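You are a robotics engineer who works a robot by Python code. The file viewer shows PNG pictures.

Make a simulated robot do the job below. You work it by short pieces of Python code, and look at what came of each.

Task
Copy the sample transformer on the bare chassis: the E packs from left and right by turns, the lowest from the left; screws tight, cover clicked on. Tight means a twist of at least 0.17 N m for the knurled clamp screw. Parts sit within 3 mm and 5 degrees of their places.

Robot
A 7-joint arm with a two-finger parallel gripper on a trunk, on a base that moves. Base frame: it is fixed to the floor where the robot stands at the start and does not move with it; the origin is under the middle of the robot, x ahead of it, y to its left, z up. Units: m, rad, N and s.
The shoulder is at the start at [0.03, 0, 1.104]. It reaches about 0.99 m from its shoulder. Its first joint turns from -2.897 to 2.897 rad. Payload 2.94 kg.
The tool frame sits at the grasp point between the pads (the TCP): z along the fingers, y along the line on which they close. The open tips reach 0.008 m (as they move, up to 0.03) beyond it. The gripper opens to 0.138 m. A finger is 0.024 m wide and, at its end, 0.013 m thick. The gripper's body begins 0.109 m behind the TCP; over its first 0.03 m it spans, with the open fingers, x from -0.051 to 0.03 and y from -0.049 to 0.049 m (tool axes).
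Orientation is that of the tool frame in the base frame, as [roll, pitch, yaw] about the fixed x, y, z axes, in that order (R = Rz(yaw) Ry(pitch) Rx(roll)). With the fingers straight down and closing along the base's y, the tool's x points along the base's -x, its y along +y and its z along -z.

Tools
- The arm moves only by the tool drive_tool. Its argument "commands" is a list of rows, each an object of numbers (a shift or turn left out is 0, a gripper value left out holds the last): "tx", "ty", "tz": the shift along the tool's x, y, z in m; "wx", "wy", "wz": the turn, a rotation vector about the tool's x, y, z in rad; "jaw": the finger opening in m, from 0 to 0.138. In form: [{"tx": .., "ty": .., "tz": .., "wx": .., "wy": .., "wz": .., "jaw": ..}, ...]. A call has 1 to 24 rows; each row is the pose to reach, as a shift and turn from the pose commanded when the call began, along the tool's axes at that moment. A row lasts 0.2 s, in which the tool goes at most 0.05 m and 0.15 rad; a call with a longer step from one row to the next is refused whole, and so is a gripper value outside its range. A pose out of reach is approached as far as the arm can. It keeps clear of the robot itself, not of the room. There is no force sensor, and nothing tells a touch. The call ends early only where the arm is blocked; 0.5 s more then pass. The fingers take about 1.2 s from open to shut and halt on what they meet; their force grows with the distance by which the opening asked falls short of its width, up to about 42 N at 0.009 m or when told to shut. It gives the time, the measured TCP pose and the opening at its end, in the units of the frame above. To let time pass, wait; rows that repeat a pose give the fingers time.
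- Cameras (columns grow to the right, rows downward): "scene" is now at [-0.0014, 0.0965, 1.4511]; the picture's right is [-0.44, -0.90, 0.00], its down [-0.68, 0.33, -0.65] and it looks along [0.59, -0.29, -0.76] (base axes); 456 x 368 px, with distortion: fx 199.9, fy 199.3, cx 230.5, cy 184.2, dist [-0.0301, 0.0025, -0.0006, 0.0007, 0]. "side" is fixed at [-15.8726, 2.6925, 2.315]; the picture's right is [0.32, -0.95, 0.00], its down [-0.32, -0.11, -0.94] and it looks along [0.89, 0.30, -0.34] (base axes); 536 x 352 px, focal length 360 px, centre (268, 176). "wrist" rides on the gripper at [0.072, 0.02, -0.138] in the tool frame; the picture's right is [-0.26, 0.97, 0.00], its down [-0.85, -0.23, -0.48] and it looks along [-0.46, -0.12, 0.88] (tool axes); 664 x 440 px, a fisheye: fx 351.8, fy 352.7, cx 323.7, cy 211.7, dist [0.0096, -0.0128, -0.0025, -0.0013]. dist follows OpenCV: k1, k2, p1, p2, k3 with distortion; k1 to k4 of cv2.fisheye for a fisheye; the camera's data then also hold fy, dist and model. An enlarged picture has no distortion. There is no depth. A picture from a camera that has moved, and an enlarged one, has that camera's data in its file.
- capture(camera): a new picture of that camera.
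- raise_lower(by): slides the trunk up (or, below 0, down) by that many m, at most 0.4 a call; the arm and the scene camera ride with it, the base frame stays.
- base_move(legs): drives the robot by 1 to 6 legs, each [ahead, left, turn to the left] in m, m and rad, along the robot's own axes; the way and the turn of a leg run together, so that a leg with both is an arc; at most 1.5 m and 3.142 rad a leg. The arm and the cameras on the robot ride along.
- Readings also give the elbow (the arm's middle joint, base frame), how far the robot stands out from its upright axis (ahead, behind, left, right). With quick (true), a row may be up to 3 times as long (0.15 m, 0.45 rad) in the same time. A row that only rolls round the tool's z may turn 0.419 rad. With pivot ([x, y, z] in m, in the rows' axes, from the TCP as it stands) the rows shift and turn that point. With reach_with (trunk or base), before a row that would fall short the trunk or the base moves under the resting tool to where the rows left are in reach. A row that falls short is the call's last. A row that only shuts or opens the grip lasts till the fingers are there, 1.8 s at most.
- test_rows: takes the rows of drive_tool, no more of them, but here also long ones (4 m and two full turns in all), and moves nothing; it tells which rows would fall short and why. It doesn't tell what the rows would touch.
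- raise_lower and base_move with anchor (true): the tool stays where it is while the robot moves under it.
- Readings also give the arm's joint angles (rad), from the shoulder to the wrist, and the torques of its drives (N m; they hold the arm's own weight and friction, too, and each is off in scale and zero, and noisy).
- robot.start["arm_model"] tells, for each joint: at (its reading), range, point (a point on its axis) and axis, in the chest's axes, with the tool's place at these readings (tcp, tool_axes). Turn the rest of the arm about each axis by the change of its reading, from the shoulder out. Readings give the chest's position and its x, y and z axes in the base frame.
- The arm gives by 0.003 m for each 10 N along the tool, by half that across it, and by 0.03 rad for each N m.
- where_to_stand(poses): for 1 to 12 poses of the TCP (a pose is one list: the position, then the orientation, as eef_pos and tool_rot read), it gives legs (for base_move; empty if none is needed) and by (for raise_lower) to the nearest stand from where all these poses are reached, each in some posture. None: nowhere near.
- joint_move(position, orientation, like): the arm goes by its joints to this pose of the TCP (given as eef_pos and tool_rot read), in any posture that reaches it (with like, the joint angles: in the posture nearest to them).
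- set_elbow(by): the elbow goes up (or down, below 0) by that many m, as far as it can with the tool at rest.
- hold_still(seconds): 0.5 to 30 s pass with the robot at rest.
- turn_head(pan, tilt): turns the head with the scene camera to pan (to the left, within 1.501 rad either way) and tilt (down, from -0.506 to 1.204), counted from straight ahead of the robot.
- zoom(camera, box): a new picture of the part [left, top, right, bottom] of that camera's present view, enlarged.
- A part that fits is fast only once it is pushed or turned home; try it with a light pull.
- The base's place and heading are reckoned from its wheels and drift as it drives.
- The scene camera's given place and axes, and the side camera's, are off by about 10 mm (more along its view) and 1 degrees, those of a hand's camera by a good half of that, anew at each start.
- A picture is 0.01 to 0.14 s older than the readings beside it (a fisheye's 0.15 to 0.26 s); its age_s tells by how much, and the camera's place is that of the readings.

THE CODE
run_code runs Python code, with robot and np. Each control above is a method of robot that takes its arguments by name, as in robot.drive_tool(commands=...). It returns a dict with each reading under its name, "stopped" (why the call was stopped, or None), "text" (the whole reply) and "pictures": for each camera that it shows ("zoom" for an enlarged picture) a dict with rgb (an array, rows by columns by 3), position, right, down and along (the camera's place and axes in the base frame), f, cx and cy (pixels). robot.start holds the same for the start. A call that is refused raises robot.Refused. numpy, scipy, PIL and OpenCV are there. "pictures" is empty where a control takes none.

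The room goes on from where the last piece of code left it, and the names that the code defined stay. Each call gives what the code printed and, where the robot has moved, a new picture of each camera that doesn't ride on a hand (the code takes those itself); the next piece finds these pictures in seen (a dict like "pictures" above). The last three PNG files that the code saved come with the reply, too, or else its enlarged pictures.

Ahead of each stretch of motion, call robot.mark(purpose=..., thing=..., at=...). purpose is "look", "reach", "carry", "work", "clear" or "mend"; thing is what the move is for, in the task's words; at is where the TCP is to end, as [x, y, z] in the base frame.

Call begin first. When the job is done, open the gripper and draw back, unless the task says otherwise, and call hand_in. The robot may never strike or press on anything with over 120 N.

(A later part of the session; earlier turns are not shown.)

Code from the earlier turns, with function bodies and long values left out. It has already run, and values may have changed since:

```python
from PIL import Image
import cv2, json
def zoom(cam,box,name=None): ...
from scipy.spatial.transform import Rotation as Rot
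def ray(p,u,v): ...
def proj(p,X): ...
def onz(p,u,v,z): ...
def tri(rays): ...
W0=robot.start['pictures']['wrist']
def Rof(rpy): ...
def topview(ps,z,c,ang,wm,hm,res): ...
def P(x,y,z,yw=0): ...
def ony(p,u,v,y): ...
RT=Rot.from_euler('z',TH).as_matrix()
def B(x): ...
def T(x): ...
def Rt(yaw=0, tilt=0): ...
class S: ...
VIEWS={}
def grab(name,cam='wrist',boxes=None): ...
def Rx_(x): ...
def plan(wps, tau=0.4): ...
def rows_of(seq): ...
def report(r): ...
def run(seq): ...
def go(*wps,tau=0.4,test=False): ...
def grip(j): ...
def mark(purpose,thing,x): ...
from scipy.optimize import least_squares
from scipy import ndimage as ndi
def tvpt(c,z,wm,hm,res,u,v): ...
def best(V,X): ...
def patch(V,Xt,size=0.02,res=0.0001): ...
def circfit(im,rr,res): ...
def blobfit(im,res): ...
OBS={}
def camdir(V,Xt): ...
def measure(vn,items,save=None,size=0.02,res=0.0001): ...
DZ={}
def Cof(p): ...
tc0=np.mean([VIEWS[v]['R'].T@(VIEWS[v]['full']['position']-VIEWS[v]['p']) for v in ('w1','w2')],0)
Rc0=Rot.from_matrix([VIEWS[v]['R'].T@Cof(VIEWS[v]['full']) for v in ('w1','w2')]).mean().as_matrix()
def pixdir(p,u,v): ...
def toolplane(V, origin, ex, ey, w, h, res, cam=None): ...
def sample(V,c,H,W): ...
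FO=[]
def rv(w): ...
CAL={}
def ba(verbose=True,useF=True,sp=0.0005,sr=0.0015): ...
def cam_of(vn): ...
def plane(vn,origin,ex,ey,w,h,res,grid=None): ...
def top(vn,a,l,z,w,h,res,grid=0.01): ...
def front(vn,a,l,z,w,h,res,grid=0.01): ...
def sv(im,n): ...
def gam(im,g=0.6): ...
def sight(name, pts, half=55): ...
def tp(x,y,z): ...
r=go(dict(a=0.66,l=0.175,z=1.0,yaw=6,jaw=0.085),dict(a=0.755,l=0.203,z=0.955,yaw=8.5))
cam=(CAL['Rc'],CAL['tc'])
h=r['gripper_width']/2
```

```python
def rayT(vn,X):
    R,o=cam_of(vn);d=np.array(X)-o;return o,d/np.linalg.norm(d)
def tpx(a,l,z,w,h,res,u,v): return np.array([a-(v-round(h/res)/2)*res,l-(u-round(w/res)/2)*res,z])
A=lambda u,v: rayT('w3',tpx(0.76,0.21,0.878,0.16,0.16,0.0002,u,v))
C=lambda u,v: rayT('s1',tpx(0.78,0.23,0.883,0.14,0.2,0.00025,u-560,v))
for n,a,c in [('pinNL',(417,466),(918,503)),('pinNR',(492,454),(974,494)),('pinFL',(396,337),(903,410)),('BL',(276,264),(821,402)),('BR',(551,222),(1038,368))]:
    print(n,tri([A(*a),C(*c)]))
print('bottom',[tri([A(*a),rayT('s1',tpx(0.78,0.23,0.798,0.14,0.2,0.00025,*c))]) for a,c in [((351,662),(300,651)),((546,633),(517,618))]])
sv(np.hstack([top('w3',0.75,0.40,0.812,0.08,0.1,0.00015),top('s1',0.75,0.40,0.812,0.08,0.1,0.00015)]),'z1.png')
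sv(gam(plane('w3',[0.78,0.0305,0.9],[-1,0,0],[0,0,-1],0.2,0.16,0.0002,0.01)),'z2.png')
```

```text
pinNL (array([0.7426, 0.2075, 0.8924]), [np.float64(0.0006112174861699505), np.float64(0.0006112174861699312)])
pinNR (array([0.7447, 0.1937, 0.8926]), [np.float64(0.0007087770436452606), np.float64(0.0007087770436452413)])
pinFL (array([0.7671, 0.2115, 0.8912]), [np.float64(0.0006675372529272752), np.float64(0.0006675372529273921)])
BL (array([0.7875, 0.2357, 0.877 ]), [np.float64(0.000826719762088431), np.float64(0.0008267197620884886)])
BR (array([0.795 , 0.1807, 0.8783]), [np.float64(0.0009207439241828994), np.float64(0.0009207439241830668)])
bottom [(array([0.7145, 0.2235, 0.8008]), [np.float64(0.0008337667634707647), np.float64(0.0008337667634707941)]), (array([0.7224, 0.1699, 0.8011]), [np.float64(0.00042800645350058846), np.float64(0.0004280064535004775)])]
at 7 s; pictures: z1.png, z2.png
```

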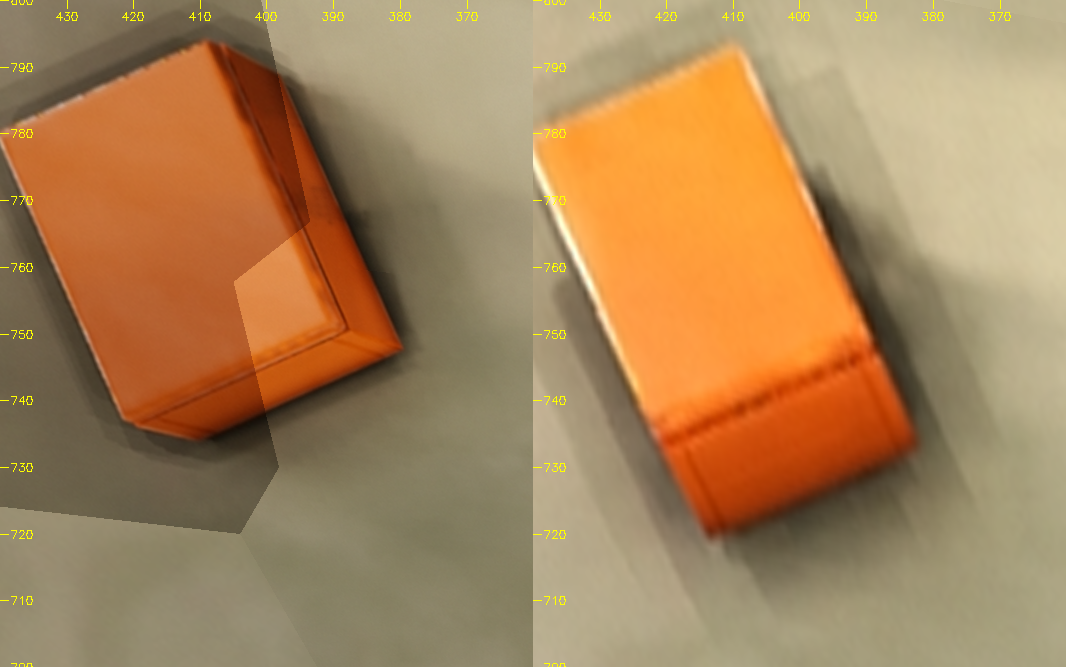

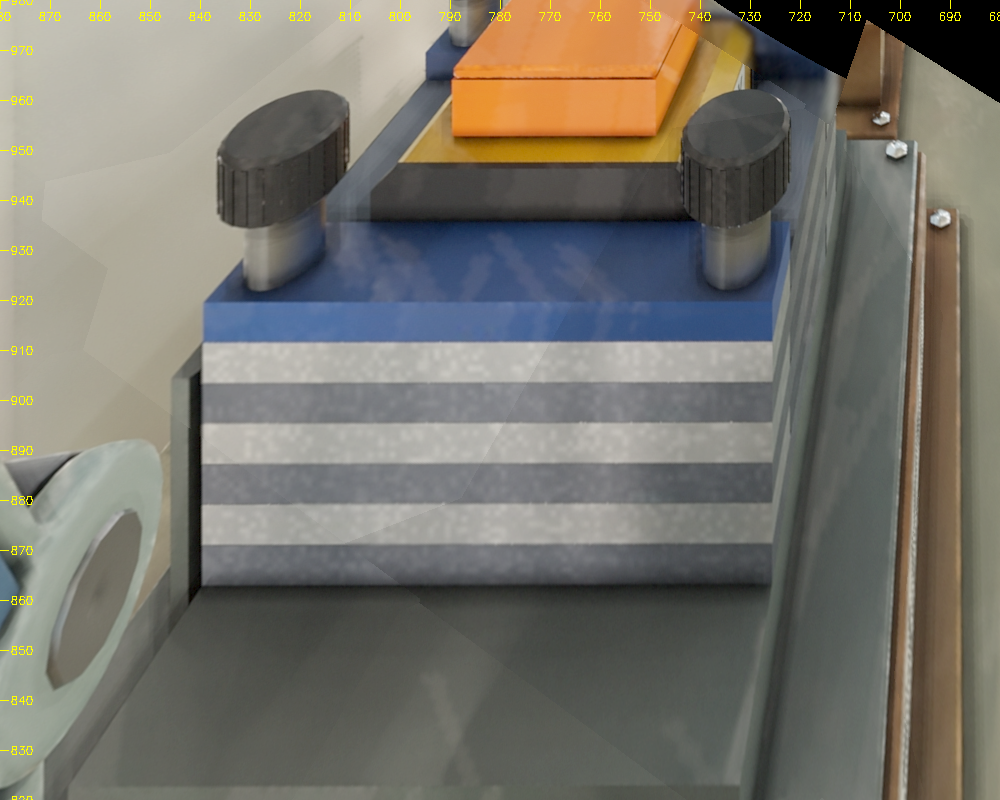

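```python
def ext(w):
    return 0.030-(0.074-np.sqrt(0.074**2-(w/2-0.0163)**2))
CH=np.array([0.4602,-0.0380]);CY=0.25;ZC=0.822
go(dict(a=0.7545,l=0.202,z=0.915,yaw=8.8,v=0.12),dict(z=0.884,v=0.08))
r=grip(0.0)
sight('w4',[(0.755,0.202,0.878,110),(0.72,0.2,0.80,60),tuple(tp(0,0.03,0.01))+(70,),tuple(tp(0,-0.03,0.01))+(70,)])
sv(VIEWS['w4']['full']['rgb'],'w.png')
sv(top('w4',0.755,0.202,0.878,0.12,0.13,0.00015),'z1.png')
```

```text
t=8.2 cmd [0.7545 0.202  0.884  8.8    0.     0.    ] err mm [ 0.6 -1.1 -2.1] rot mrad [-2.2  3.7 -0.7] w 0.0849 stop None
   q [0.133, 1.105, 0.464, 0.874, -0.436, 1.243, 0.356] tau [-0.86, -21.94, 2.76, -7.64, 0.13, -0.07, -0.02] chest z 1.1058
t=9.5 cmd [0.7545 0.202  0.884  8.8    0.     0.    ] err mm [ 0.5 -1.3 -1.7] rot mrad [-0.9  1.9 -0.7] w 0.0544 stop None
   q [0.133, 1.103, 0.464, 0.876, -0.436, 1.243, 0.356] tau [-0.38, -21.58, 2.89, -7.98, 0.21, 0.22, 0.06] chest z 1.1058
grab w4 10.8 s
at 10 s; pictures: scene, side, w.png, z1.png
```

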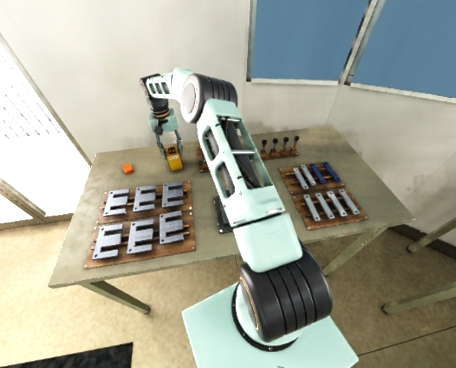

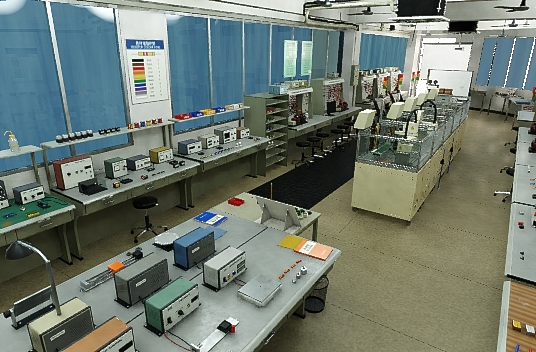

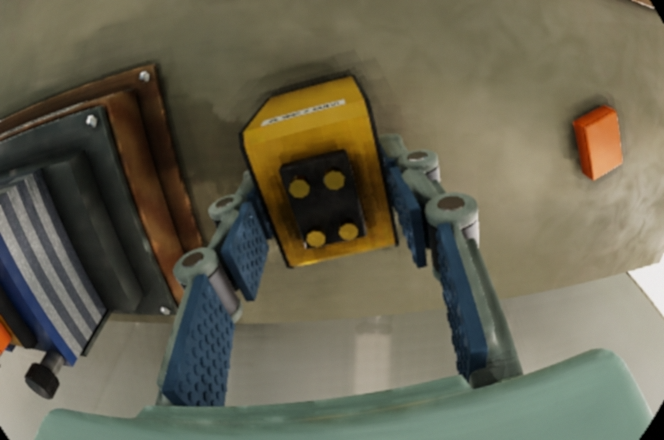

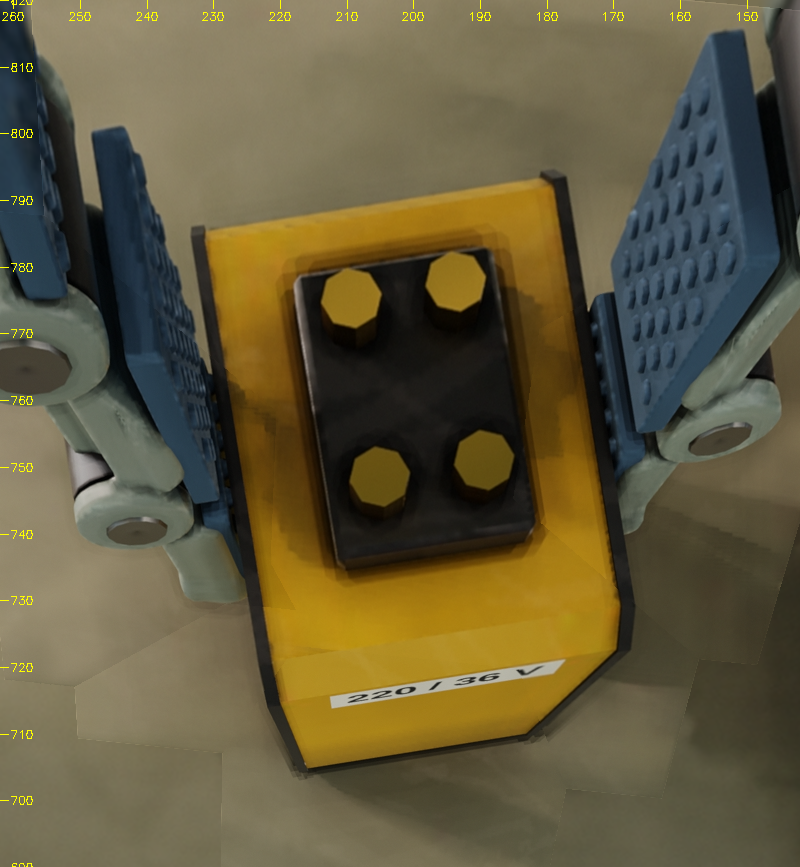

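```python
mark('carry','coil',[CH[0],CH[1],0.890])
r=go(dict(z=0.93,v=0.15),dict(a=0.62,l=0.16,z=0.985,yaw=5),dict(a=CH[0],l=CH[1],z=0.975,yaw=CY),dict(z=0.920,v=0.12))
sight('w5',[(0.46,-0.038,0.915,110),(0.424,-0.038,0.83,70),(0.4128,0,0.822,35),(0.4128,-0.076,0.822,35),(0.5078,0,0.822,35),(0.5078,-0.076,0.822,35),(0.387,0.05,0.806,35),(0.387,-0.126,0.806,35),(0.533,0.05,0.806,35),(0.533,-0.126,0.806,35)])
sv(VIEWS['w5']['full']['rgb'],'w.png')
sv(gam(top('w5',0.46,-0.038,0.822,0.2,0.18,0.0002)),'z1.png')
```

```text
t=13.0 cmd [ 0.4602 -0.038   0.92    0.25    0.      0.    ] err mm [-1.6 -1.1 -0.2] rot mrad [4.6 3.  4.6] w 0.0544 stop None
   q [0.759, 0.215, 0.443, 2.3, -0.147, 0.656, 0.052] tau [-0.21, -12.04, 1.13, -8.42, 0.19, 0.11, -0.02] chest z 1.1038
grab w5 22.6 s
at 13 s; pictures: scene, side, w.png, z1.png
```

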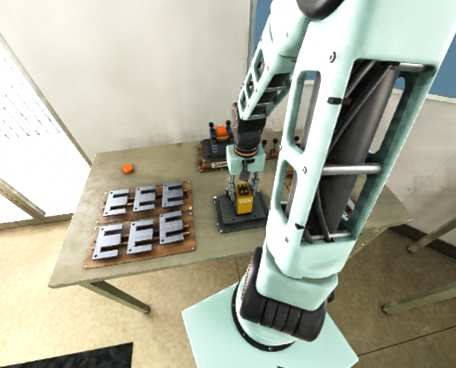

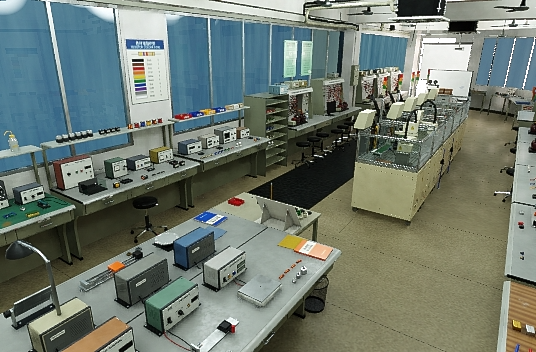

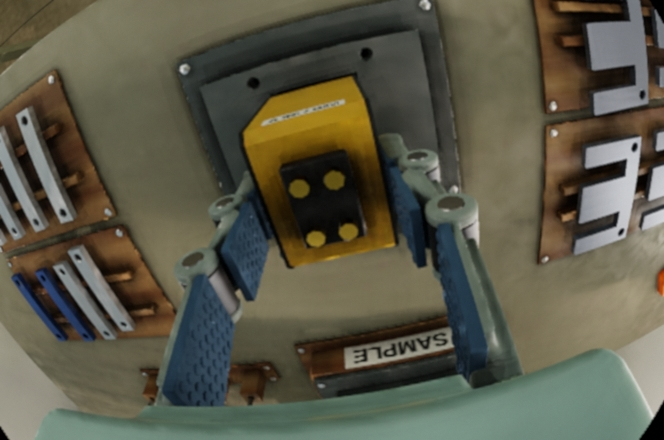

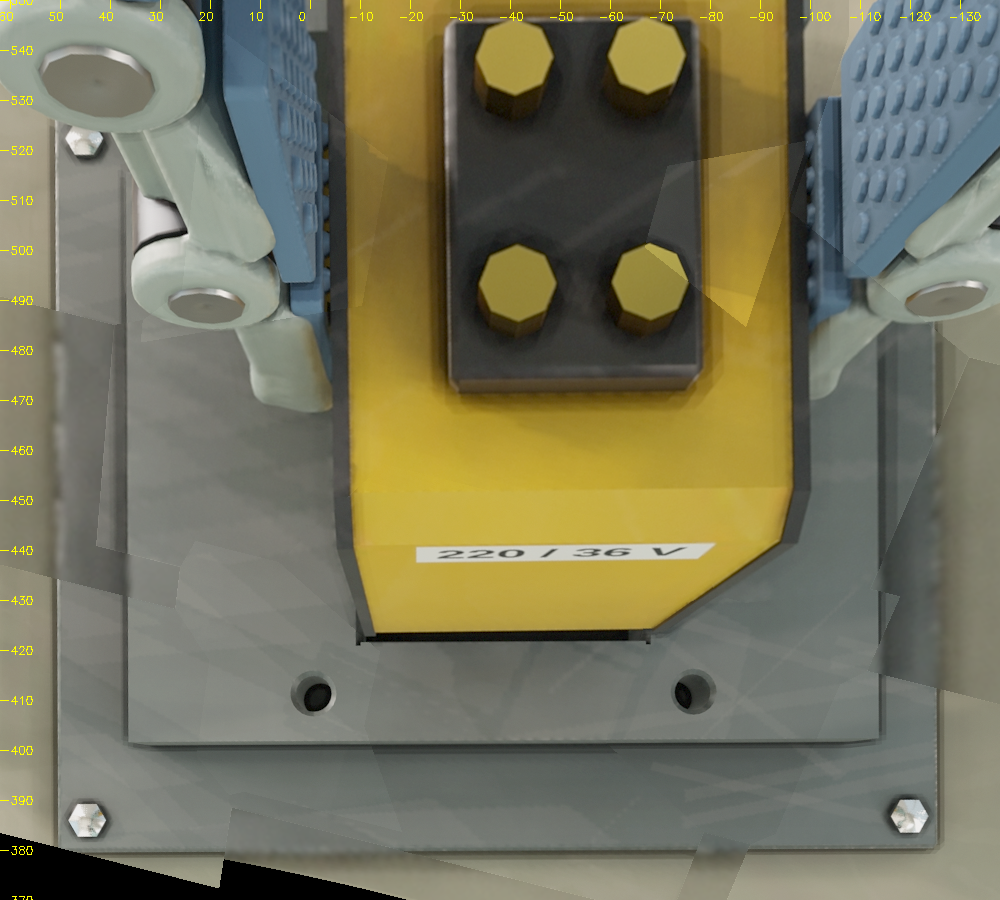

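```python
def remeasure(vn,names,save='m.png',size=0.02):
    V=VIEWS[vn];R,o=cam_of(vn);ims=[];res=0.0001
    for name in names:
        Xt=CAL['P'][name] if isinstance(name,str) else np.array(name[1]); name=name if isinstance(name,str) else name[0]
        im=plane(vn,Xt,[0,-1,0],[-1,0,0],size,size,res);n=im.shape[0]
        try: s=blobfit(im,res) if name[0]=='b' else circfit(im,0.0034 if name[0]=='c' else 0.0042,res)
        except Exception as e: print(name,'fail');continue
        Y=np.array([Xt[0]-(s[1]-n/2)*res,Xt[1]-(s[0]-n/2)*res,Xt[2]]);c=(Y-o)@R
        OBS[(vn,name)]=c/np.linalg.norm(c)
        if name[0]!='b': DZ[(vn,name)]=0.001 if s[2]*res*2>(0.008 if name[0]=='c' else 0.009) else 0
        im=im.copy();cv2.circle(im,(int(s[0]*16),int(s[1]*16)),int(s[2]*16),(255,0,0),1,cv2.LINE_AA,4)
        cv2.putText(im,name+' %.1f'%(s[2]*res*2000),(2,14),0,0.5,(0,255,0),1);ims.append(cv2.resize(im,(160,160),interpolation=cv2.INTER_AREA))
    while len(ims)%8: ims.append(np.zeros_like(ims[0]))
    if save: sv(np.vstack([np.hstack(ims[i:i+8]) for i in range(0,len(ims),8)]),save)
def addz(vn,pts,half=35):
    V=VIEWS[vn];R,o=cam_of(vn);R=RT@R;q=dict(V['full']);q.update(position=B(o),right=R[:,0],down=R[:,1],along=R[:,2]);W,H=V['full']['rgb'].shape[1::-1]
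    for X in pts:
        if isinstance(X,str): X=CAL['P'][X]
        u,v=proj(q,B(X[:3]))[0];h=X[3] if len(X)>3 else half
        if not(0<u<W and 0<v<H): continue
        u=min(max(u,h),W-h);v=min(max(v,h),H-h)
        V['zs'].append(robot.zoom(camera=V['cam'],box=[int(u-h),int(v-h),int(u+h),int(v+h)])['pictures']['zoom'])
nm=['bInFL','bInNL','bIfFL','bIfNL','bEfNR','bEnFR','bSaNR','bSrFL','bSrNL','I1n','I1f','E4n','E4f','E1f']
addz('w5',nm)
remeasure('w5',['cNL','cNR','bChNL','bChNR','bChFL']+nm,'z1.png')
remeasure('w3',['bSaNL','bSbNL'],'z2.png')
```

```text
at 13 s; pictures: z1.png, z2.png
```

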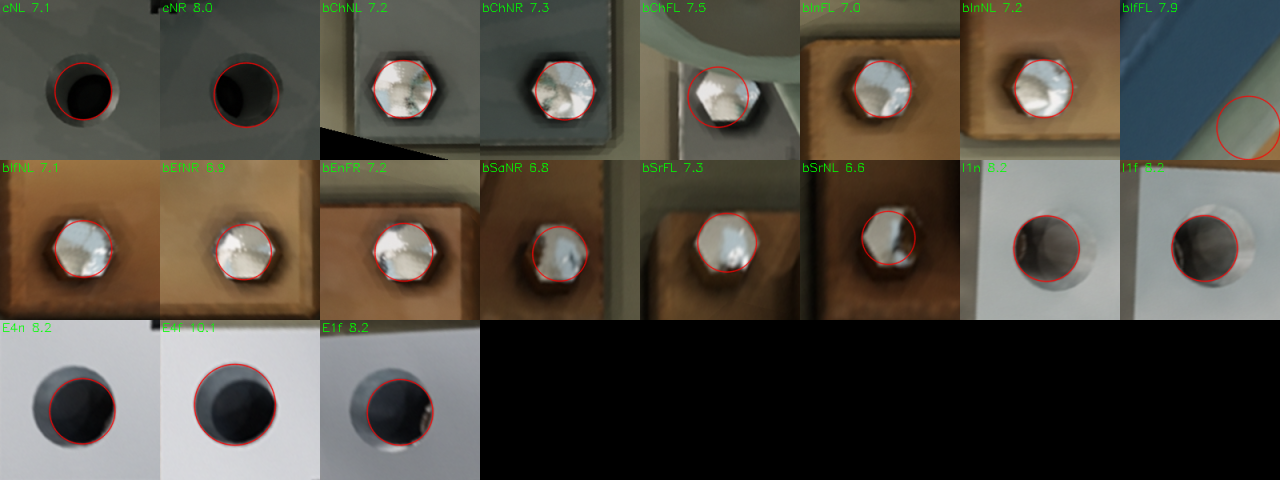

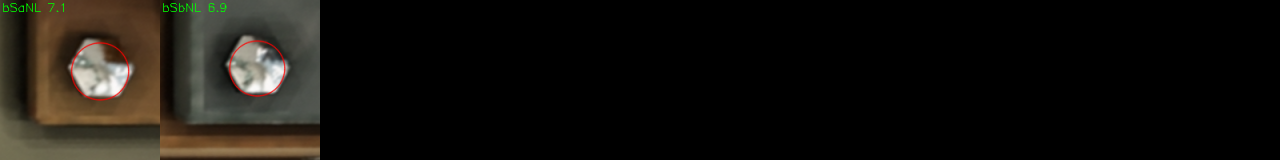

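```python
for k in [('w5','bChFL'),('w5','bIfFL'),('w5','cNR')]: OBS.pop(k)
addz('w4',['bSaNL','bSbNL']) if False else None
ba()
for n in ['cNL','cNR','cFL','cFR','bChNL','bChNR','I1n','E4n','bSaNL','bSrNL']: print(n,CAL['P'][n])
def tool_of(vn):
    R,o=cam_of(vn);Rt_=R@CAL['Rc'].T;return Rt_,o-Rt_@CAL['tc']
Rw,pw=tool_of('w5');print(pw,S.x)
zt=pw[2]-0.0043;zb=pw[2]-0.0833
sv(gam(np.hstack([top('w5',0.46,-0.038,zt,0.07,0.09,0.0001),top('w5',0.46,-0.038,zb,0.07,0.09,0.0001)])),'z1.png')
sv(gam(top('w5',0.42,-0.038,0.822,0.1,0.04,0.0001)),'z2.png')
```

```text
rot [-0.0136 -0.0058 -0.0114] +- [0.0035 0.002  0.0012] tc [ 0.0666  0.0182 -0.1345] +- [0.0006 0.0004 0.0011] fing [0.0116 0.069  0.0079]
s1 [  6.6265   2.2558   5.2261  -1.8224   0.5263 -18.662 ]
w1 [ 0.6036  0.0658  1.4362 -0.3263  0.1826 -0.0733]
w2 [-0.8887  0.6067 -1.0549 -0.1024 -0.4411  0.2292]
w3 [ 1.0745  0.2109 -0.8374 -0.3676  0.7951 -0.2687]
w5 [-0.4323 -0.7995 -0.678   1.1662 -0.4352  0.1278]
rms mm 0.10159659351336958 [(('s1', 'bChFL'), np.float64(0.43)), (('s1', 'bIfFL'), np.float64(0.34)), (('s1', 'bSbNL'), np.float64(0.33)), (('s1', 'bSrNL'), np.float64(0.27)), (('s1', 'bChFR'), np.float64(0.23)), (('s1', 'bSrFL'), np.float64(0.22))]
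finger res [-0.0292  0.035   0.0054 -0.0115  0.1207  0.0695 -0.0145 -0.0284  0.0022 -0.0235 -0.1613  0.0486]
cNL [ 0.413  -0.0007  0.8213]
cNR [ 0.4132 -0.0766  0.821 ]
cFL [ 0.5081 -0.0003  0.821 ]
cFR [ 0.5073 -0.0762  0.8223]
bChNL [0.3871 0.0494 0.8059]
bChNR [ 0.3878 -0.1268  0.8055]
I1n [ 0.3648 -0.2897  0.8213]
E4n [0.5223 0.2398 0.8212]
bSaNL [0.6934 0.091  0.8033]
bSrNL [ 0.7193 -0.1775  0.8032]
[ 0.4599 -0.0392  0.9199] [ 0.4602 -0.038   0.92    0.25    0.      0.    ]
at 13 s; pictures: z1.png, z2.png
```

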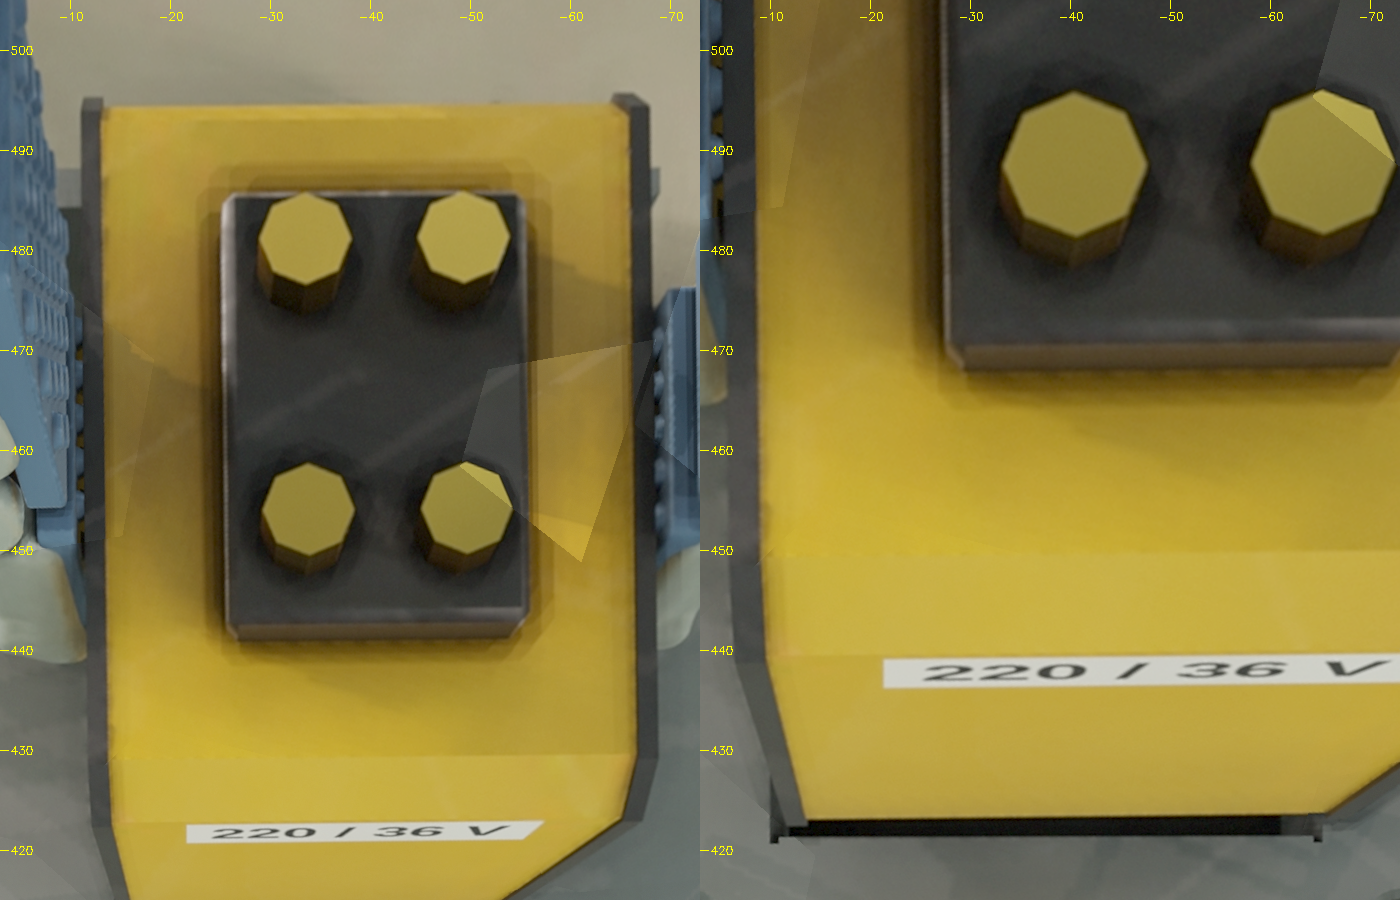

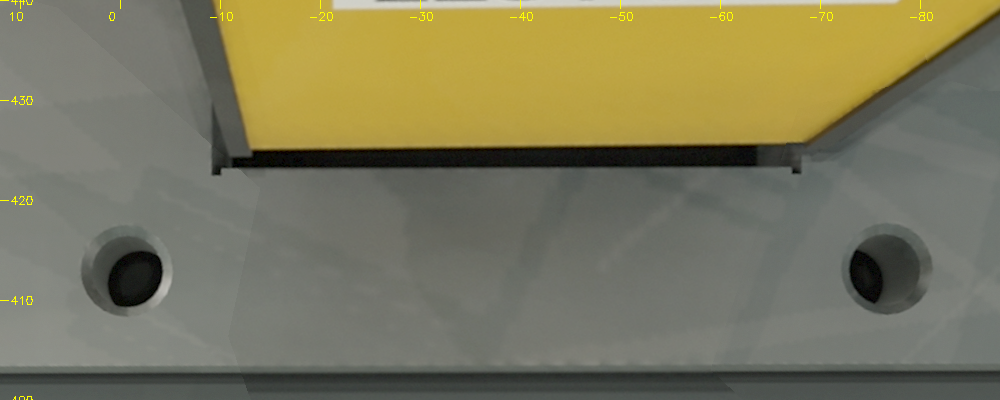

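```python
CH=np.array([0.4604,-0.0385])
r=go(dict(da=0.0013,dl=0.0008,dyaw=-0.5,z=0.910,v=0.04),dict(z=0.886,v=0.03))
sight('w6',[(0.46,-0.038,0.883,110),(0.424,-0.038,0.822,80),(0.387,0.05,0.806,35),(0.387,-0.126,0.806,35)])
sv(gam(top('w6',0.44,-0.038,0.822,0.12,0.1,0.00015)),'z1.png')
sv(gam(front('w6',0.4238,-0.038,0.85,0.1,0.1,0.0002)),'z2.png')
zoom('scene',[215,165,275,225],'z3.png')
```

```text
t=14.8 cmd [ 0.4615 -0.0372  0.886  -0.25    0.      0.    ] err mm [-1.1 -1.6  3.1] rot mrad [1.6 1.  2.3] w 0.0544 stop None
   q [0.752, 0.307, 0.45, 2.316, -0.25, 0.565, 0.162] tau [-0.5, -8.55, 1.32, -6.46, 0.33, -0.58, -0.09] chest z 1.1059
grab w6 9.9 s
at 15 s; pictures: scene, side, z1.png, z2.png, z3.png
```

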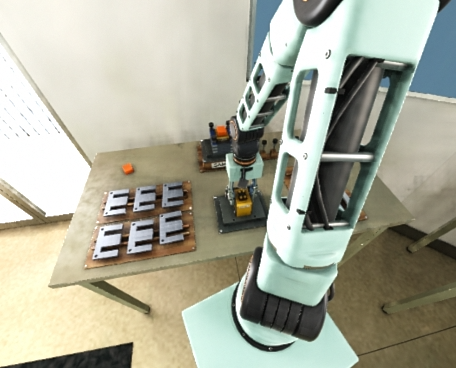

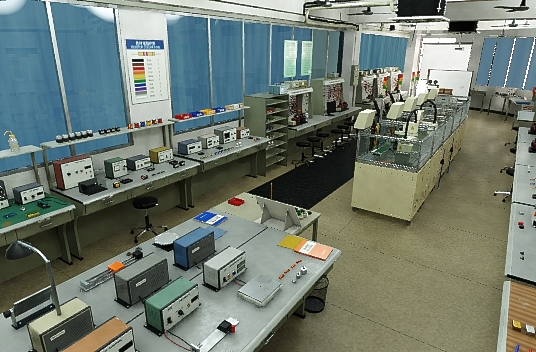

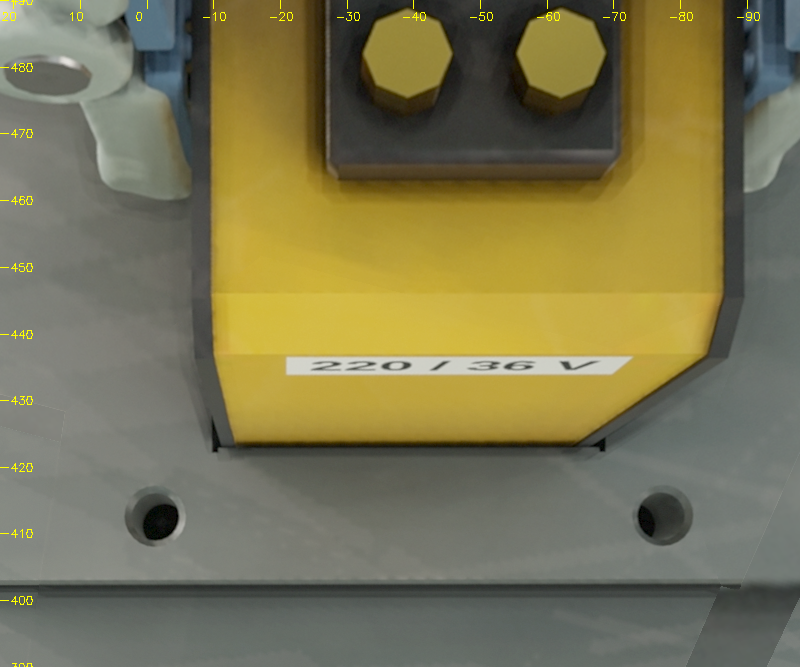

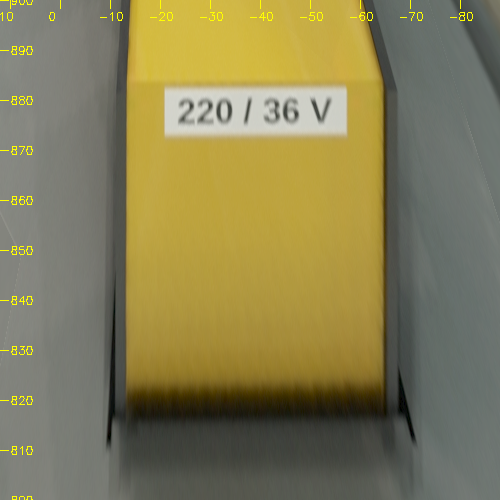

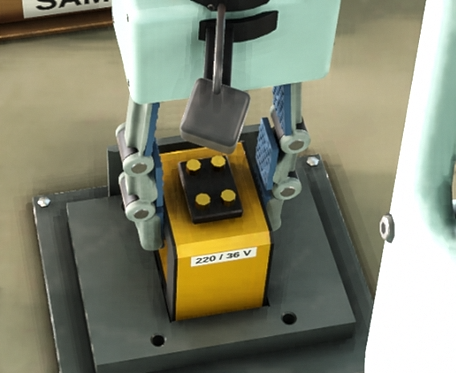

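```python
def part(n):
    p,q=CAL['P'][n+'n'],CAL['P'][n+'f'];m=(p+q)/2;d=q-p
    return m,np.degrees(np.arctan2(d[1],d[0]))
def dirs(y): y=np.radians(y);return np.array([np.cos(y),np.sin(y),0]),np.array([-np.sin(y),np.cos(y),0])
m,y=part('E1');ea,el=dirs(y);g=m+0.0015*el;print(m,y,g)
mark('clear','coil',[CH[0],CH[1],0.94])
go(dict(jaw=0.085,t=0.3,z=0.889),dict(z=0.945,v=0.18))
mark('reach','E pack',[g[0],g[1],0.833])
r=go(dict(a=g[0],l=g[1]-0.03,z=0.93,yaw=y-80,jaw=0.128),dict(l=g[1],z=0.875,yaw=y-90,v=0.15))
grab('w7')
sv(VIEWS['w7']['full']['rgb'],'w.png')
sv(top('w7',0.44,0.21,0.822,0.2,0.2,0.0002),'z1.png')
```

```text
[0.4246 0.2446 0.8215] 3.102910543857539 [0.4245 0.2461 0.8215]
t=16.9 cmd [ 0.4615 -0.0372  0.945  -0.25    0.      0.    ] err mm [ 0.2  0.1 -0.6] rot mrad [1.6 3.  2.3] w 0.0846 stop None
   q [0.803, 0.164, 0.494, 2.274, -0.119, 0.728, 0.045] tau [-0.92, -7.78, 0.45, -6.96, 0.14, 0.1, 0.07] chest z 1.1059
t=20.2 cmd [  0.4245   0.2461   0.875  -86.8971   0.       0.    ] err mm [-0.8 -1.5 -0.2] rot mrad [ 4.9  2.9 -0.4] w 0.1274 stop None
   q [-0.096, 0.445, 0.387, 2.14, -0.284, 0.604, 2.471] tau [0.25, -12.21, 1.49, -5.75, 0.13, -0.07, -0.03] chest z 1.1046
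grab w7 47.5 s
at 20 s; pictures: scene, side, w.png, z1.png
```

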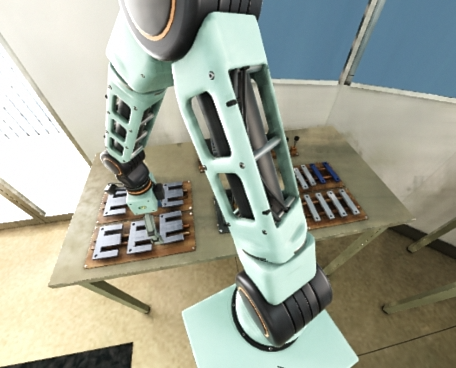

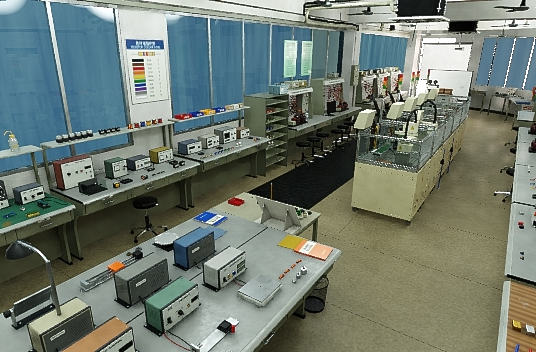

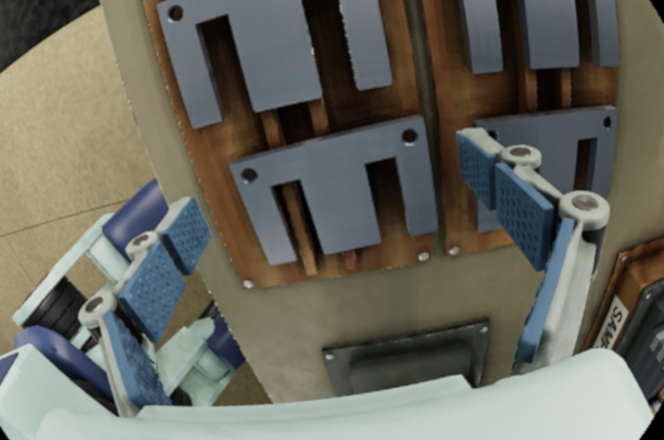

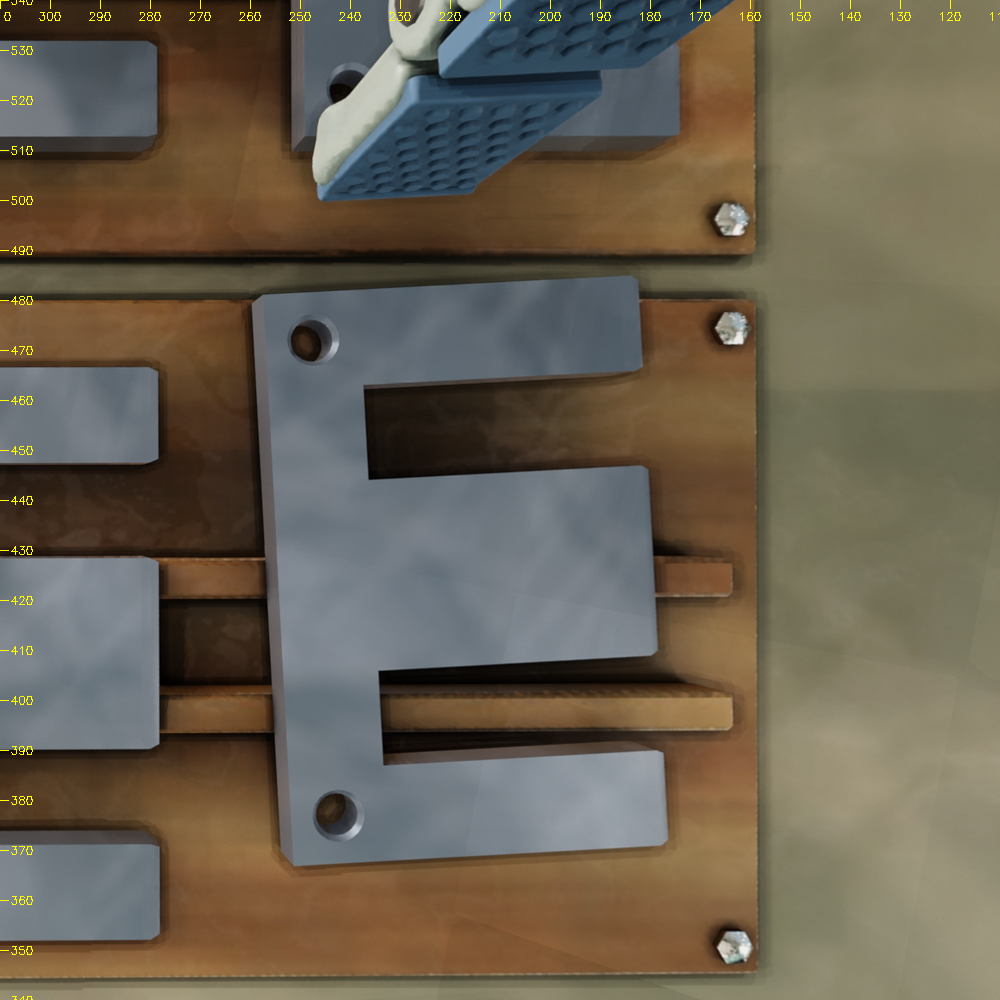

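```python
remeasure('w7',['E1n','E1f','E2n','E4f','bEnNR','bEnFR','bEfNR','bChNL','bChFL','bSaNL','bSaNR','bSbNL','bSbNR'],'z1.png')
ba()
cam=(CAL['Rc'],CAL['tc']);h=VIEWS['w7']['w']/2
sv(np.hstack([toolplane(VIEWS['w7'],[0,s*h,0],[1,0,0],[0,0,1],0.05,0.08,0.0001,cam) for s in(-1,1)]),'z2.png')
print(ext(2*h),part('E1'),tool_of('w7')[1],S.x)
sv(gam(plane('w7',[0.40,0.254,0.815],[1,0,0],[0,0,-1],0.12,0.05,0.0001,0.005)),'z3.png')
for n in ['cNL','cNR','cFL','cFR','bChNL','bChNR','I1n','E1n','E1f','E4n','bSaNL','bSrNL']: print(n,CAL['P'][n])
```

```text
rot [-0.011  -0.0088 -0.0118] +- [0.0019 0.0014 0.0011] tc [ 0.0661  0.0186 -0.1346] +- [0.0005 0.0003 0.0009] fing [0.0116 0.069  0.0079]
s1 [  4.8447   5.0877   4.002   -0.623    2.5369 -17.7553]
w1 [ 0.9198 -1.0279  2.3222 -0.4704  0.1942  0.5752]
w2 [-0.8302  0.081  -0.5276  0.1435 -0.2475  0.2379]
w3 [ 1.4003  0.3743 -1.2619 -0.7018  1.3453 -0.4071]
w5 [-0.2306 -1.7325 -0.219   1.0903 -0.3337 -0.0426]
w7 [ 3.1088  0.4347 -1.2708  0.1227 -0.4888 -0.307 ]
rms mm 0.3874544112988957 [(('w7', 'bSbNR'), np.float64(2.9)), (('w7', 'bSaNL'), np.float64(1.24)), (('w7', 'bSbNL'), np.float64(1.23)), (('s1', 'bSbNR'), np.float64(1.19)), (('w2', 'bSbNR'), np.float64(1.0)), (('w7', 'bSaNR'), np.float64(0.94))]
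finger res [-0.064   0.0304 -0.0162 -0.0316  0.1266  0.0658 -0.0199 -0.0293 -0.0005 -0.0756 -0.1927  0.0393]
0.01282640231441718 (array([0.4246, 0.2449, 0.8207]), np.float64(2.9646590825010524)) [0.424  0.2442 0.8745] [  0.4245   0.2461   0.875  -86.8971   0.       0.    ]
cNL [ 0.4128 -0.0005  0.8201]
cNR [ 0.413  -0.0766  0.8202]
cFL [ 0.5081 -0.0003  0.8199]
cFR [ 0.5073 -0.0764  0.8213]
bChNL [0.3868 0.0499 0.8042]
bChNR [ 0.3874 -0.127   0.805 ]
I1n [ 0.3643 -0.2902  0.8213]
E1n [0.377  0.2425 0.8207]
E1f [0.4721 0.2474 0.8206]
E4n [0.5224 0.2402 0.82  ]
bSaNL [0.6924 0.0907 0.8022]
bSrNL [ 0.7192 -0.1779  0.8024]
at 20 s; pictures: z1.png, z2.png, z3.png
```

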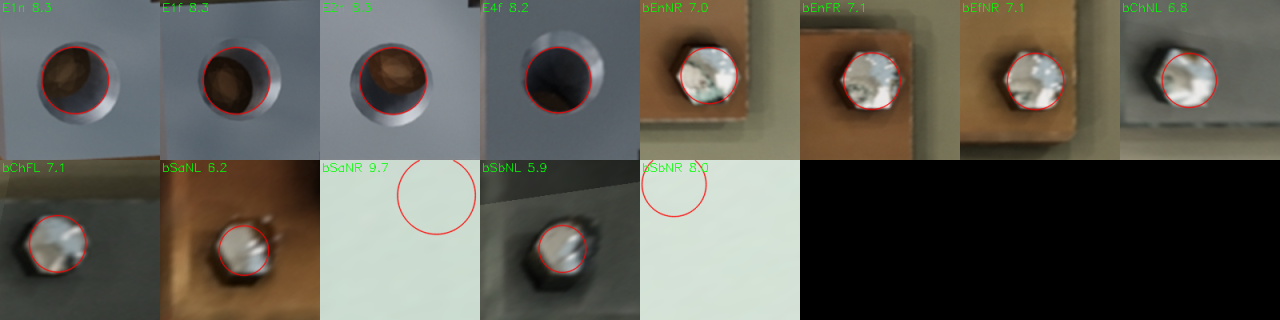

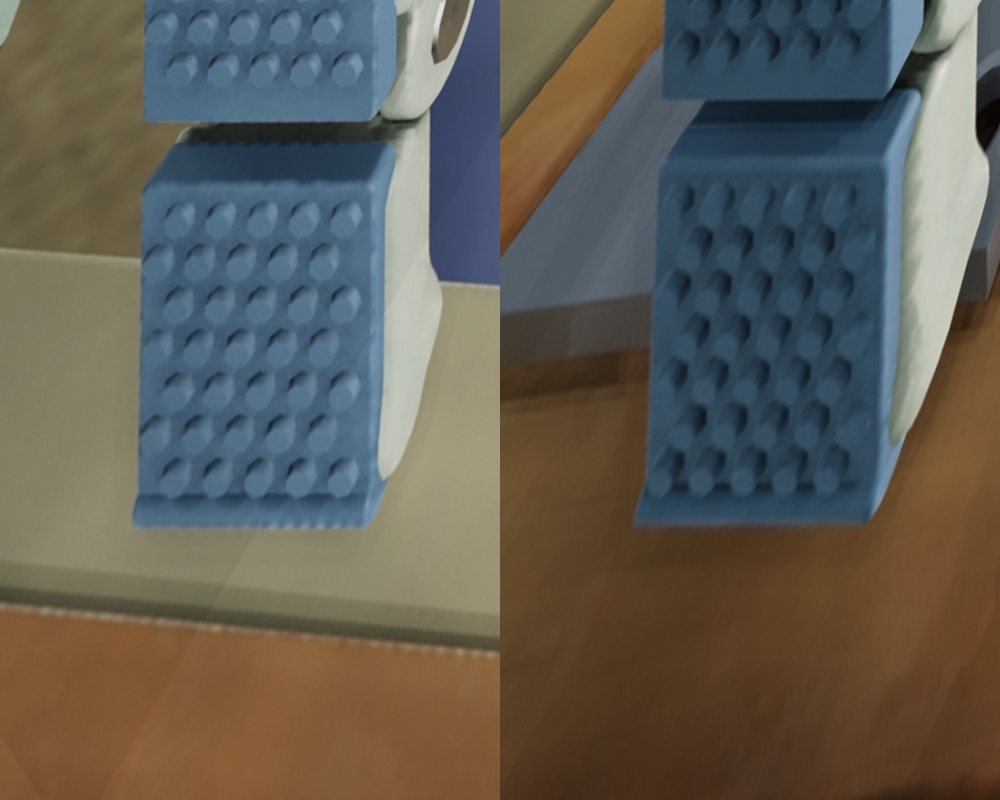

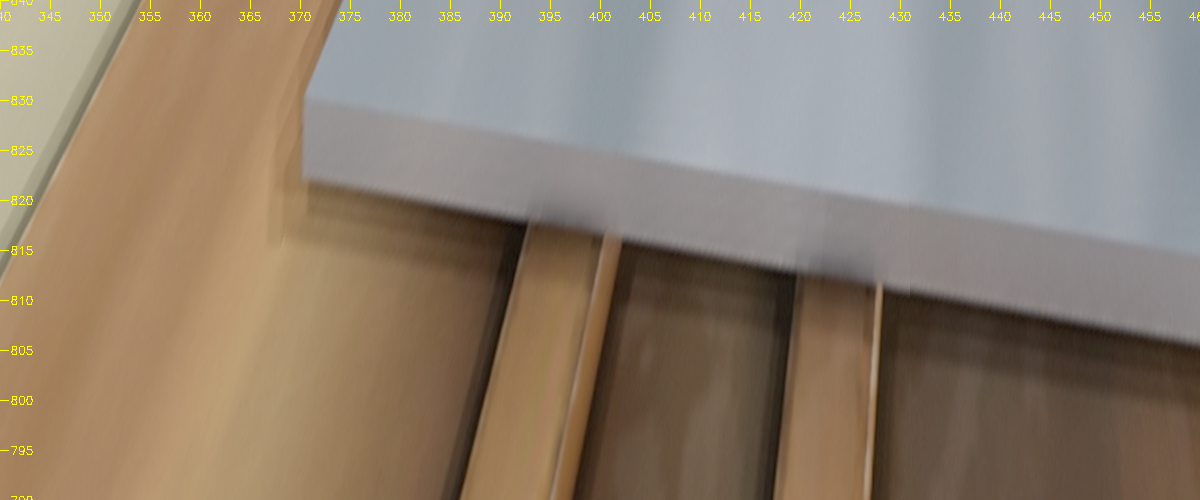

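```python
for k in [('w7','bSaNR'),('w7','bSbNR')]: OBS.pop(k)
ba()
m,y=part('E1');ea,el=dirs(y);g=m+0.0015*el;print(m,y,g,np.mean([CAL['P'][n][2] for n in ['cNL','cNR','cFL']]))
zg=m[2]+0.001-0.008+0.0008+ext(0.113);print(zg)
go(dict(a=g[0]+0.0004,l=g[1]+0.001,z=0.85,yaw=y-90,v=0.1),dict(z=zg+0.0003,v=0.06))
r=grip(0.0)
```

```text
rot [-0.0142 -0.0045 -0.0111] +- [0.0017 0.0013 0.001 ] tc [ 0.0669  0.018  -0.1348] +- [0.0005 0.0003 0.0009] fing [0.0117 0.0692 0.008 ]
s1 [  7.4872   1.2914   5.1236  -2.6141   0.6282 -17.9898]
w1 [ 0.1502  0.5476  0.9143 -0.412  -0.0223 -0.2799]
w2 [-0.66    0.7727 -1.3898  0.0736 -0.3916  0.2646]
w3 [ 0.8517  0.6583 -0.9685 -0.7465  0.604  -0.1734]
w5 [-0.2575 -0.8354 -0.9918  1.4172 -0.268   0.0755]
w7 [-1.244  -0.1672  1.0163  0.092   0.1292  0.1275]
rms mm 0.11857134546495862 [(('s1', 'bChFL'), np.float64(0.54)), (('s1', 'bSaNL'), np.float64(0.47)), (('s1', 'bIfFL'), np.float64(0.34)), (('w7', 'bSaNL'), np.float64(0.31)), (('s1', 'bSbNL'), np.float64(0.3)), (('s1', 'bSrNL'), np.float64(0.29))]
finger res [-0.0198  0.054   0.0221 -0.0055  0.1362  0.081  -0.0285 -0.0338 -0.0035 -0.0241 -0.1514  0.045 ]
[0.4247 0.2453 0.8218] 3.0794772524850145 [0.4247 0.2468 0.8218] 0.8210409885939015
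0.8337667704937453
t=21.4 cmd [  0.4251   0.2478   0.8341 -86.9205   0.       0.    ] err mm [ 0.5  0.4 -0.8] rot mrad [ 4.9  2.9 -0. ] w 0.1274 stop None
   q [-0.155, 0.543, 0.323, 2.142, -0.339, 0.504, 2.519] tau [-0.94, -13.66, 1.03, -5.65, 0.1, -0.04, -0.02] chest z 1.1046
t=22.5 cmd [  0.4251   0.2478   0.8341 -86.9205   0.       0.    ] err mm [ 0.5  0.5 -0.6] rot mrad [ 1.8  3.7 -1. ] w 0.1138 stop None
   q [-0.154, 0.545, 0.325, 2.136, -0.337, 0.51, 2.517] tau [-0.53, -12.87, 1.29, -5.03, 0.11, 0.12, -0.1] chest z 1.1046
at 23 s; pictures: scene, side
```

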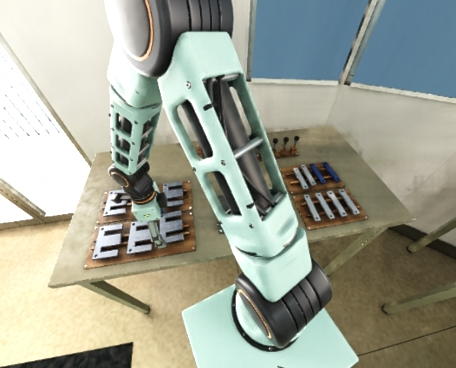

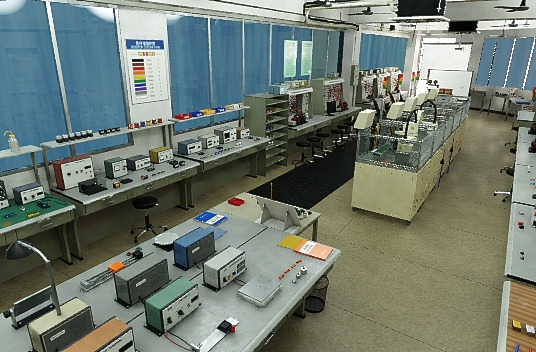

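```python
# part frame: origin mid between holes on the top face, X along the holes, Y away from the legs, Z up
def seg(p,q,nrm,n): return [(np.array(p)+(np.array(q)-np.array(p))*t,(np.array(q)-np.array(p))/np.linalg.norm(np.array(q)-np.array(p)),np.array(nrm,float)) for t in np.linspace(0.08,0.92,n)]
def holes():
    o=[]
    for s in(-1,1):
        for t in np.linspace(0,2*np.pi,20,endpoint=False):
            c,n=np.cos(t),np.sin(t);o.append((np.array([s*0.0475+0.0041*c,0.0041*n,-0.001]),np.array([-n,c,0]),np.array([-c,-n,0]),'h'))
    return o
k=0.001
EM=[];IM=[]
for p,q,nr,n in [((-57,9.5),(57,9.5),(0,1),16),((-57,9.5),(-57,-65),(-1,0),10),((57,9.5),(57,-65),(1,0),10),((-56,-66.5),(-39,-66.5),(0,-1),6),((39,-66.5),(56,-66.5),(0,-1),6),((-18,-66.5),(18,-66.5),(0,-1),10),
   ((-38,-9.5),(-38,-65),(1,0),8),((38,-9.5),(38,-65),(-1,0),8),((-19,-9.5),(-19,-65),(-1,0),8),((19,-9.5),(19,-65),(1,0),8),((-38,-9.5),(-19,-9.5),(0,-1),5),((19,-9.5),(38,-9.5),(0,-1),5)]:
    EM+=[s+('e',) for s in seg((p[0]*k,p[1]*k,0),(q[0]*k,q[1]*k,0),nr+(0,),n)]
for p,q,nr,n in [((-57,9.5),(57,9.5),(0,1),20),((-57,-9.5),(57,-9.5),(0,-1),20),((-57,-9.5),(-57,9.5),(-1,0),8),((57,-9.5),(57,9.5),(1,0),8)]:
    IM+=[s+('e',) for s in seg((p[0]*k,p[1]*k,0),(q[0]*k,q[1]*k,0),nr+(0,),n)]
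EM+=holes();IM+=holes()
def pose_R(x): return Rot.from_euler('xyz',x[3:6],degrees=True).as_matrix()
def fit(vn,model,x0,free=(0,1,2,3,4,5),wins=(0.002,0.001,0.0005,0.0003),save=None,keep=None,sil=True,prior=None,size=(0.11,0.14),quiet=False):
    R,o=cam_of(vn);V=VIEWS[vn];x=np.array(x0,float);free=list(free)
    P=np.array([m[0] for m in model]);D=np.array([m[1] for m in model]);N=np.array([m[2] for m in model]);ish=np.array([m[3]=='h' for m in model])
    for win in wins:
        Rp=pose_R(x);X=P@Rp.T+x[:3];n=N@Rp.T;d=D@Rp.T
        use=ish|(((o-X)*n).sum(1)<0) if sil else np.ones(len(P),bool)
        if keep: use&=np.array([keep(p) for p in P])
        st=0.00005;s=np.arange(-win-0.0005,win+0.00051,st)
        G=X[:,None,None,:]+s[None,None,:,None]*n[:,None,None,:]+np.linspace(-0.0004,0.0004,5)[None,:,None,None]*d[:,None,None,:]
        im=sample(V,(G.reshape(-1,3)-o)@R,len(P)*5,len(s)).astype(float).reshape(len(P),5,len(s),3).mean(1)
        im=np.sqrt(im+4);gr=np.linalg.norm(ndi.gaussian_filter1d(im,2.0,axis=1,order=1),axis=2)
        gr[:,np.abs(s)>win]=0;j=gr.argmax(1);stren=gr.max(1);use&=(stren>0.02)&(np.abs(s[j])<win-st)
        Y=X+s[j][:,None]*n;ry=Y-o;ry/=np.linalg.norm(ry,axis=1)[:,None]
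        def res(z):
            xx=x.copy();xx[free]=z;Rp=pose_R(xx);c=np.cross(ry,D@Rp.T);c/=np.linalg.norm(c,axis=1)[:,None]
            r=(((P@Rp.T+xx[:3]-o)*c).sum(1))[use]/0.0001
            if prior is not None: r=np.r_[r,((xx-np.array(x0))/np.array(prior))[free]]
            return r
        sol=least_squares(res,x[free],loss='cauchy',f_scale=max(1,win/0.0005),x_scale=np.array([.001]*3+[1]*3)[free]);x[free]=sol.x
    r=sol.fun[:use.sum()]
    if not quiet: print('fit',vn,np.round(x[:3]*1000,2),np.round(x[3:],2),'n',use.sum(),'inl',(np.abs(r)<1.5).sum(),'med mm %.3f'%(np.median(np.abs(r))*0.1))
    if save:
        Rp=pose_R(x);c=x[:3]+Rp@np.array([0,P[:,1].min()/2+P[:,1].max()/2,0]);rs=0.00015
        ex,ey=-Rp[:,1],-Rp[:,0]
        if ey[0]>0: ex,ey=-ex,-ey
        im=plane(vn,c,ex,ey,size[0],size[1],rs);H,W=im.shape[:2];im=gam(im,0.8)
        X=P@Rp.T+x[:3];rr=np.zeros(len(P));rr[use]=r
        for Xi,u_,e in zip(X,use,rr):
            Xi=o+(Xi-o)*((c-o)@Rp[:,2])/((Xi-o)@Rp[:,2])
            cv2.circle(im,(int(round((Xi-c)@ex/rs+W/2)),int(round((Xi-c)@ey/rs+H/2))),2,(0,0,255) if not u_ else (0,255,0) if abs(e)<1.5 else (255,0,0),-1)
        sv(im,save)
    return x
def inhand(vn,x):
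    Rw,pw=tool_of(vn);return Rw.T@pose_R(x),Rw.T@(x[:3]-pw)
def fromhand(vn,h):
    Rw,pw=tool_of(vn);return np.r_[pw+Rw@h[1],Rot.from_matrix(Rw@h[0]).as_euler('xyz',degrees=True)]
def Epts(x):
    Rp=pose_R(x);return [tuple(x[:3]+Rp@np.array([u,v,0]))+(62,) for u,v in[(-0.043,-0.005),(0,-0.005),(0.043,-0.005),(-0.035,-0.05),(0.035,-0.05),(0,-0.05)]]
x0=np.r_[m[:2],m[2]+0.001,0,0,y]
print(fit('w7',EM,x0))
sight('w8',Epts(x0)+[tuple(CAL['P'][n])+(35,) for n in ['bEnNR','bEnFR']])
x8=fit('w8',EM,x0,save='z1.png');h8=inhand('w8',x8);print(h8[1],Rot.from_matrix(h8[0]).as_euler('xyz',degrees=True))
cam=(CAL['Rc'],CAL['tc'])
sv(np.hstack([toolplane(VIEWS['w8'],[0,s*0.057,0.01],[1,0,0],[0,0,1],0.05,0.05,0.0001,cam) for s in(-1,1)]),'z2.png')
```

```text
fit w7 [424.69 245.43 823.39] [ 1.38 -0.24  3.21] n 100 inl 95 med mm 0.038
[ 0.4247  0.2454  0.8234  1.3758 -0.2373  3.2134]
grab w8 17.5 s
fit w8 [425.69 245.64 823.14] [ 1.18 -0.18  2.96] n 99 inl 93 med mm 0.043
[-0.0028 -0.      0.0104] [-178.9296    0.39     90.0655]
at 23 s; pictures: z1.png, z2.png
```

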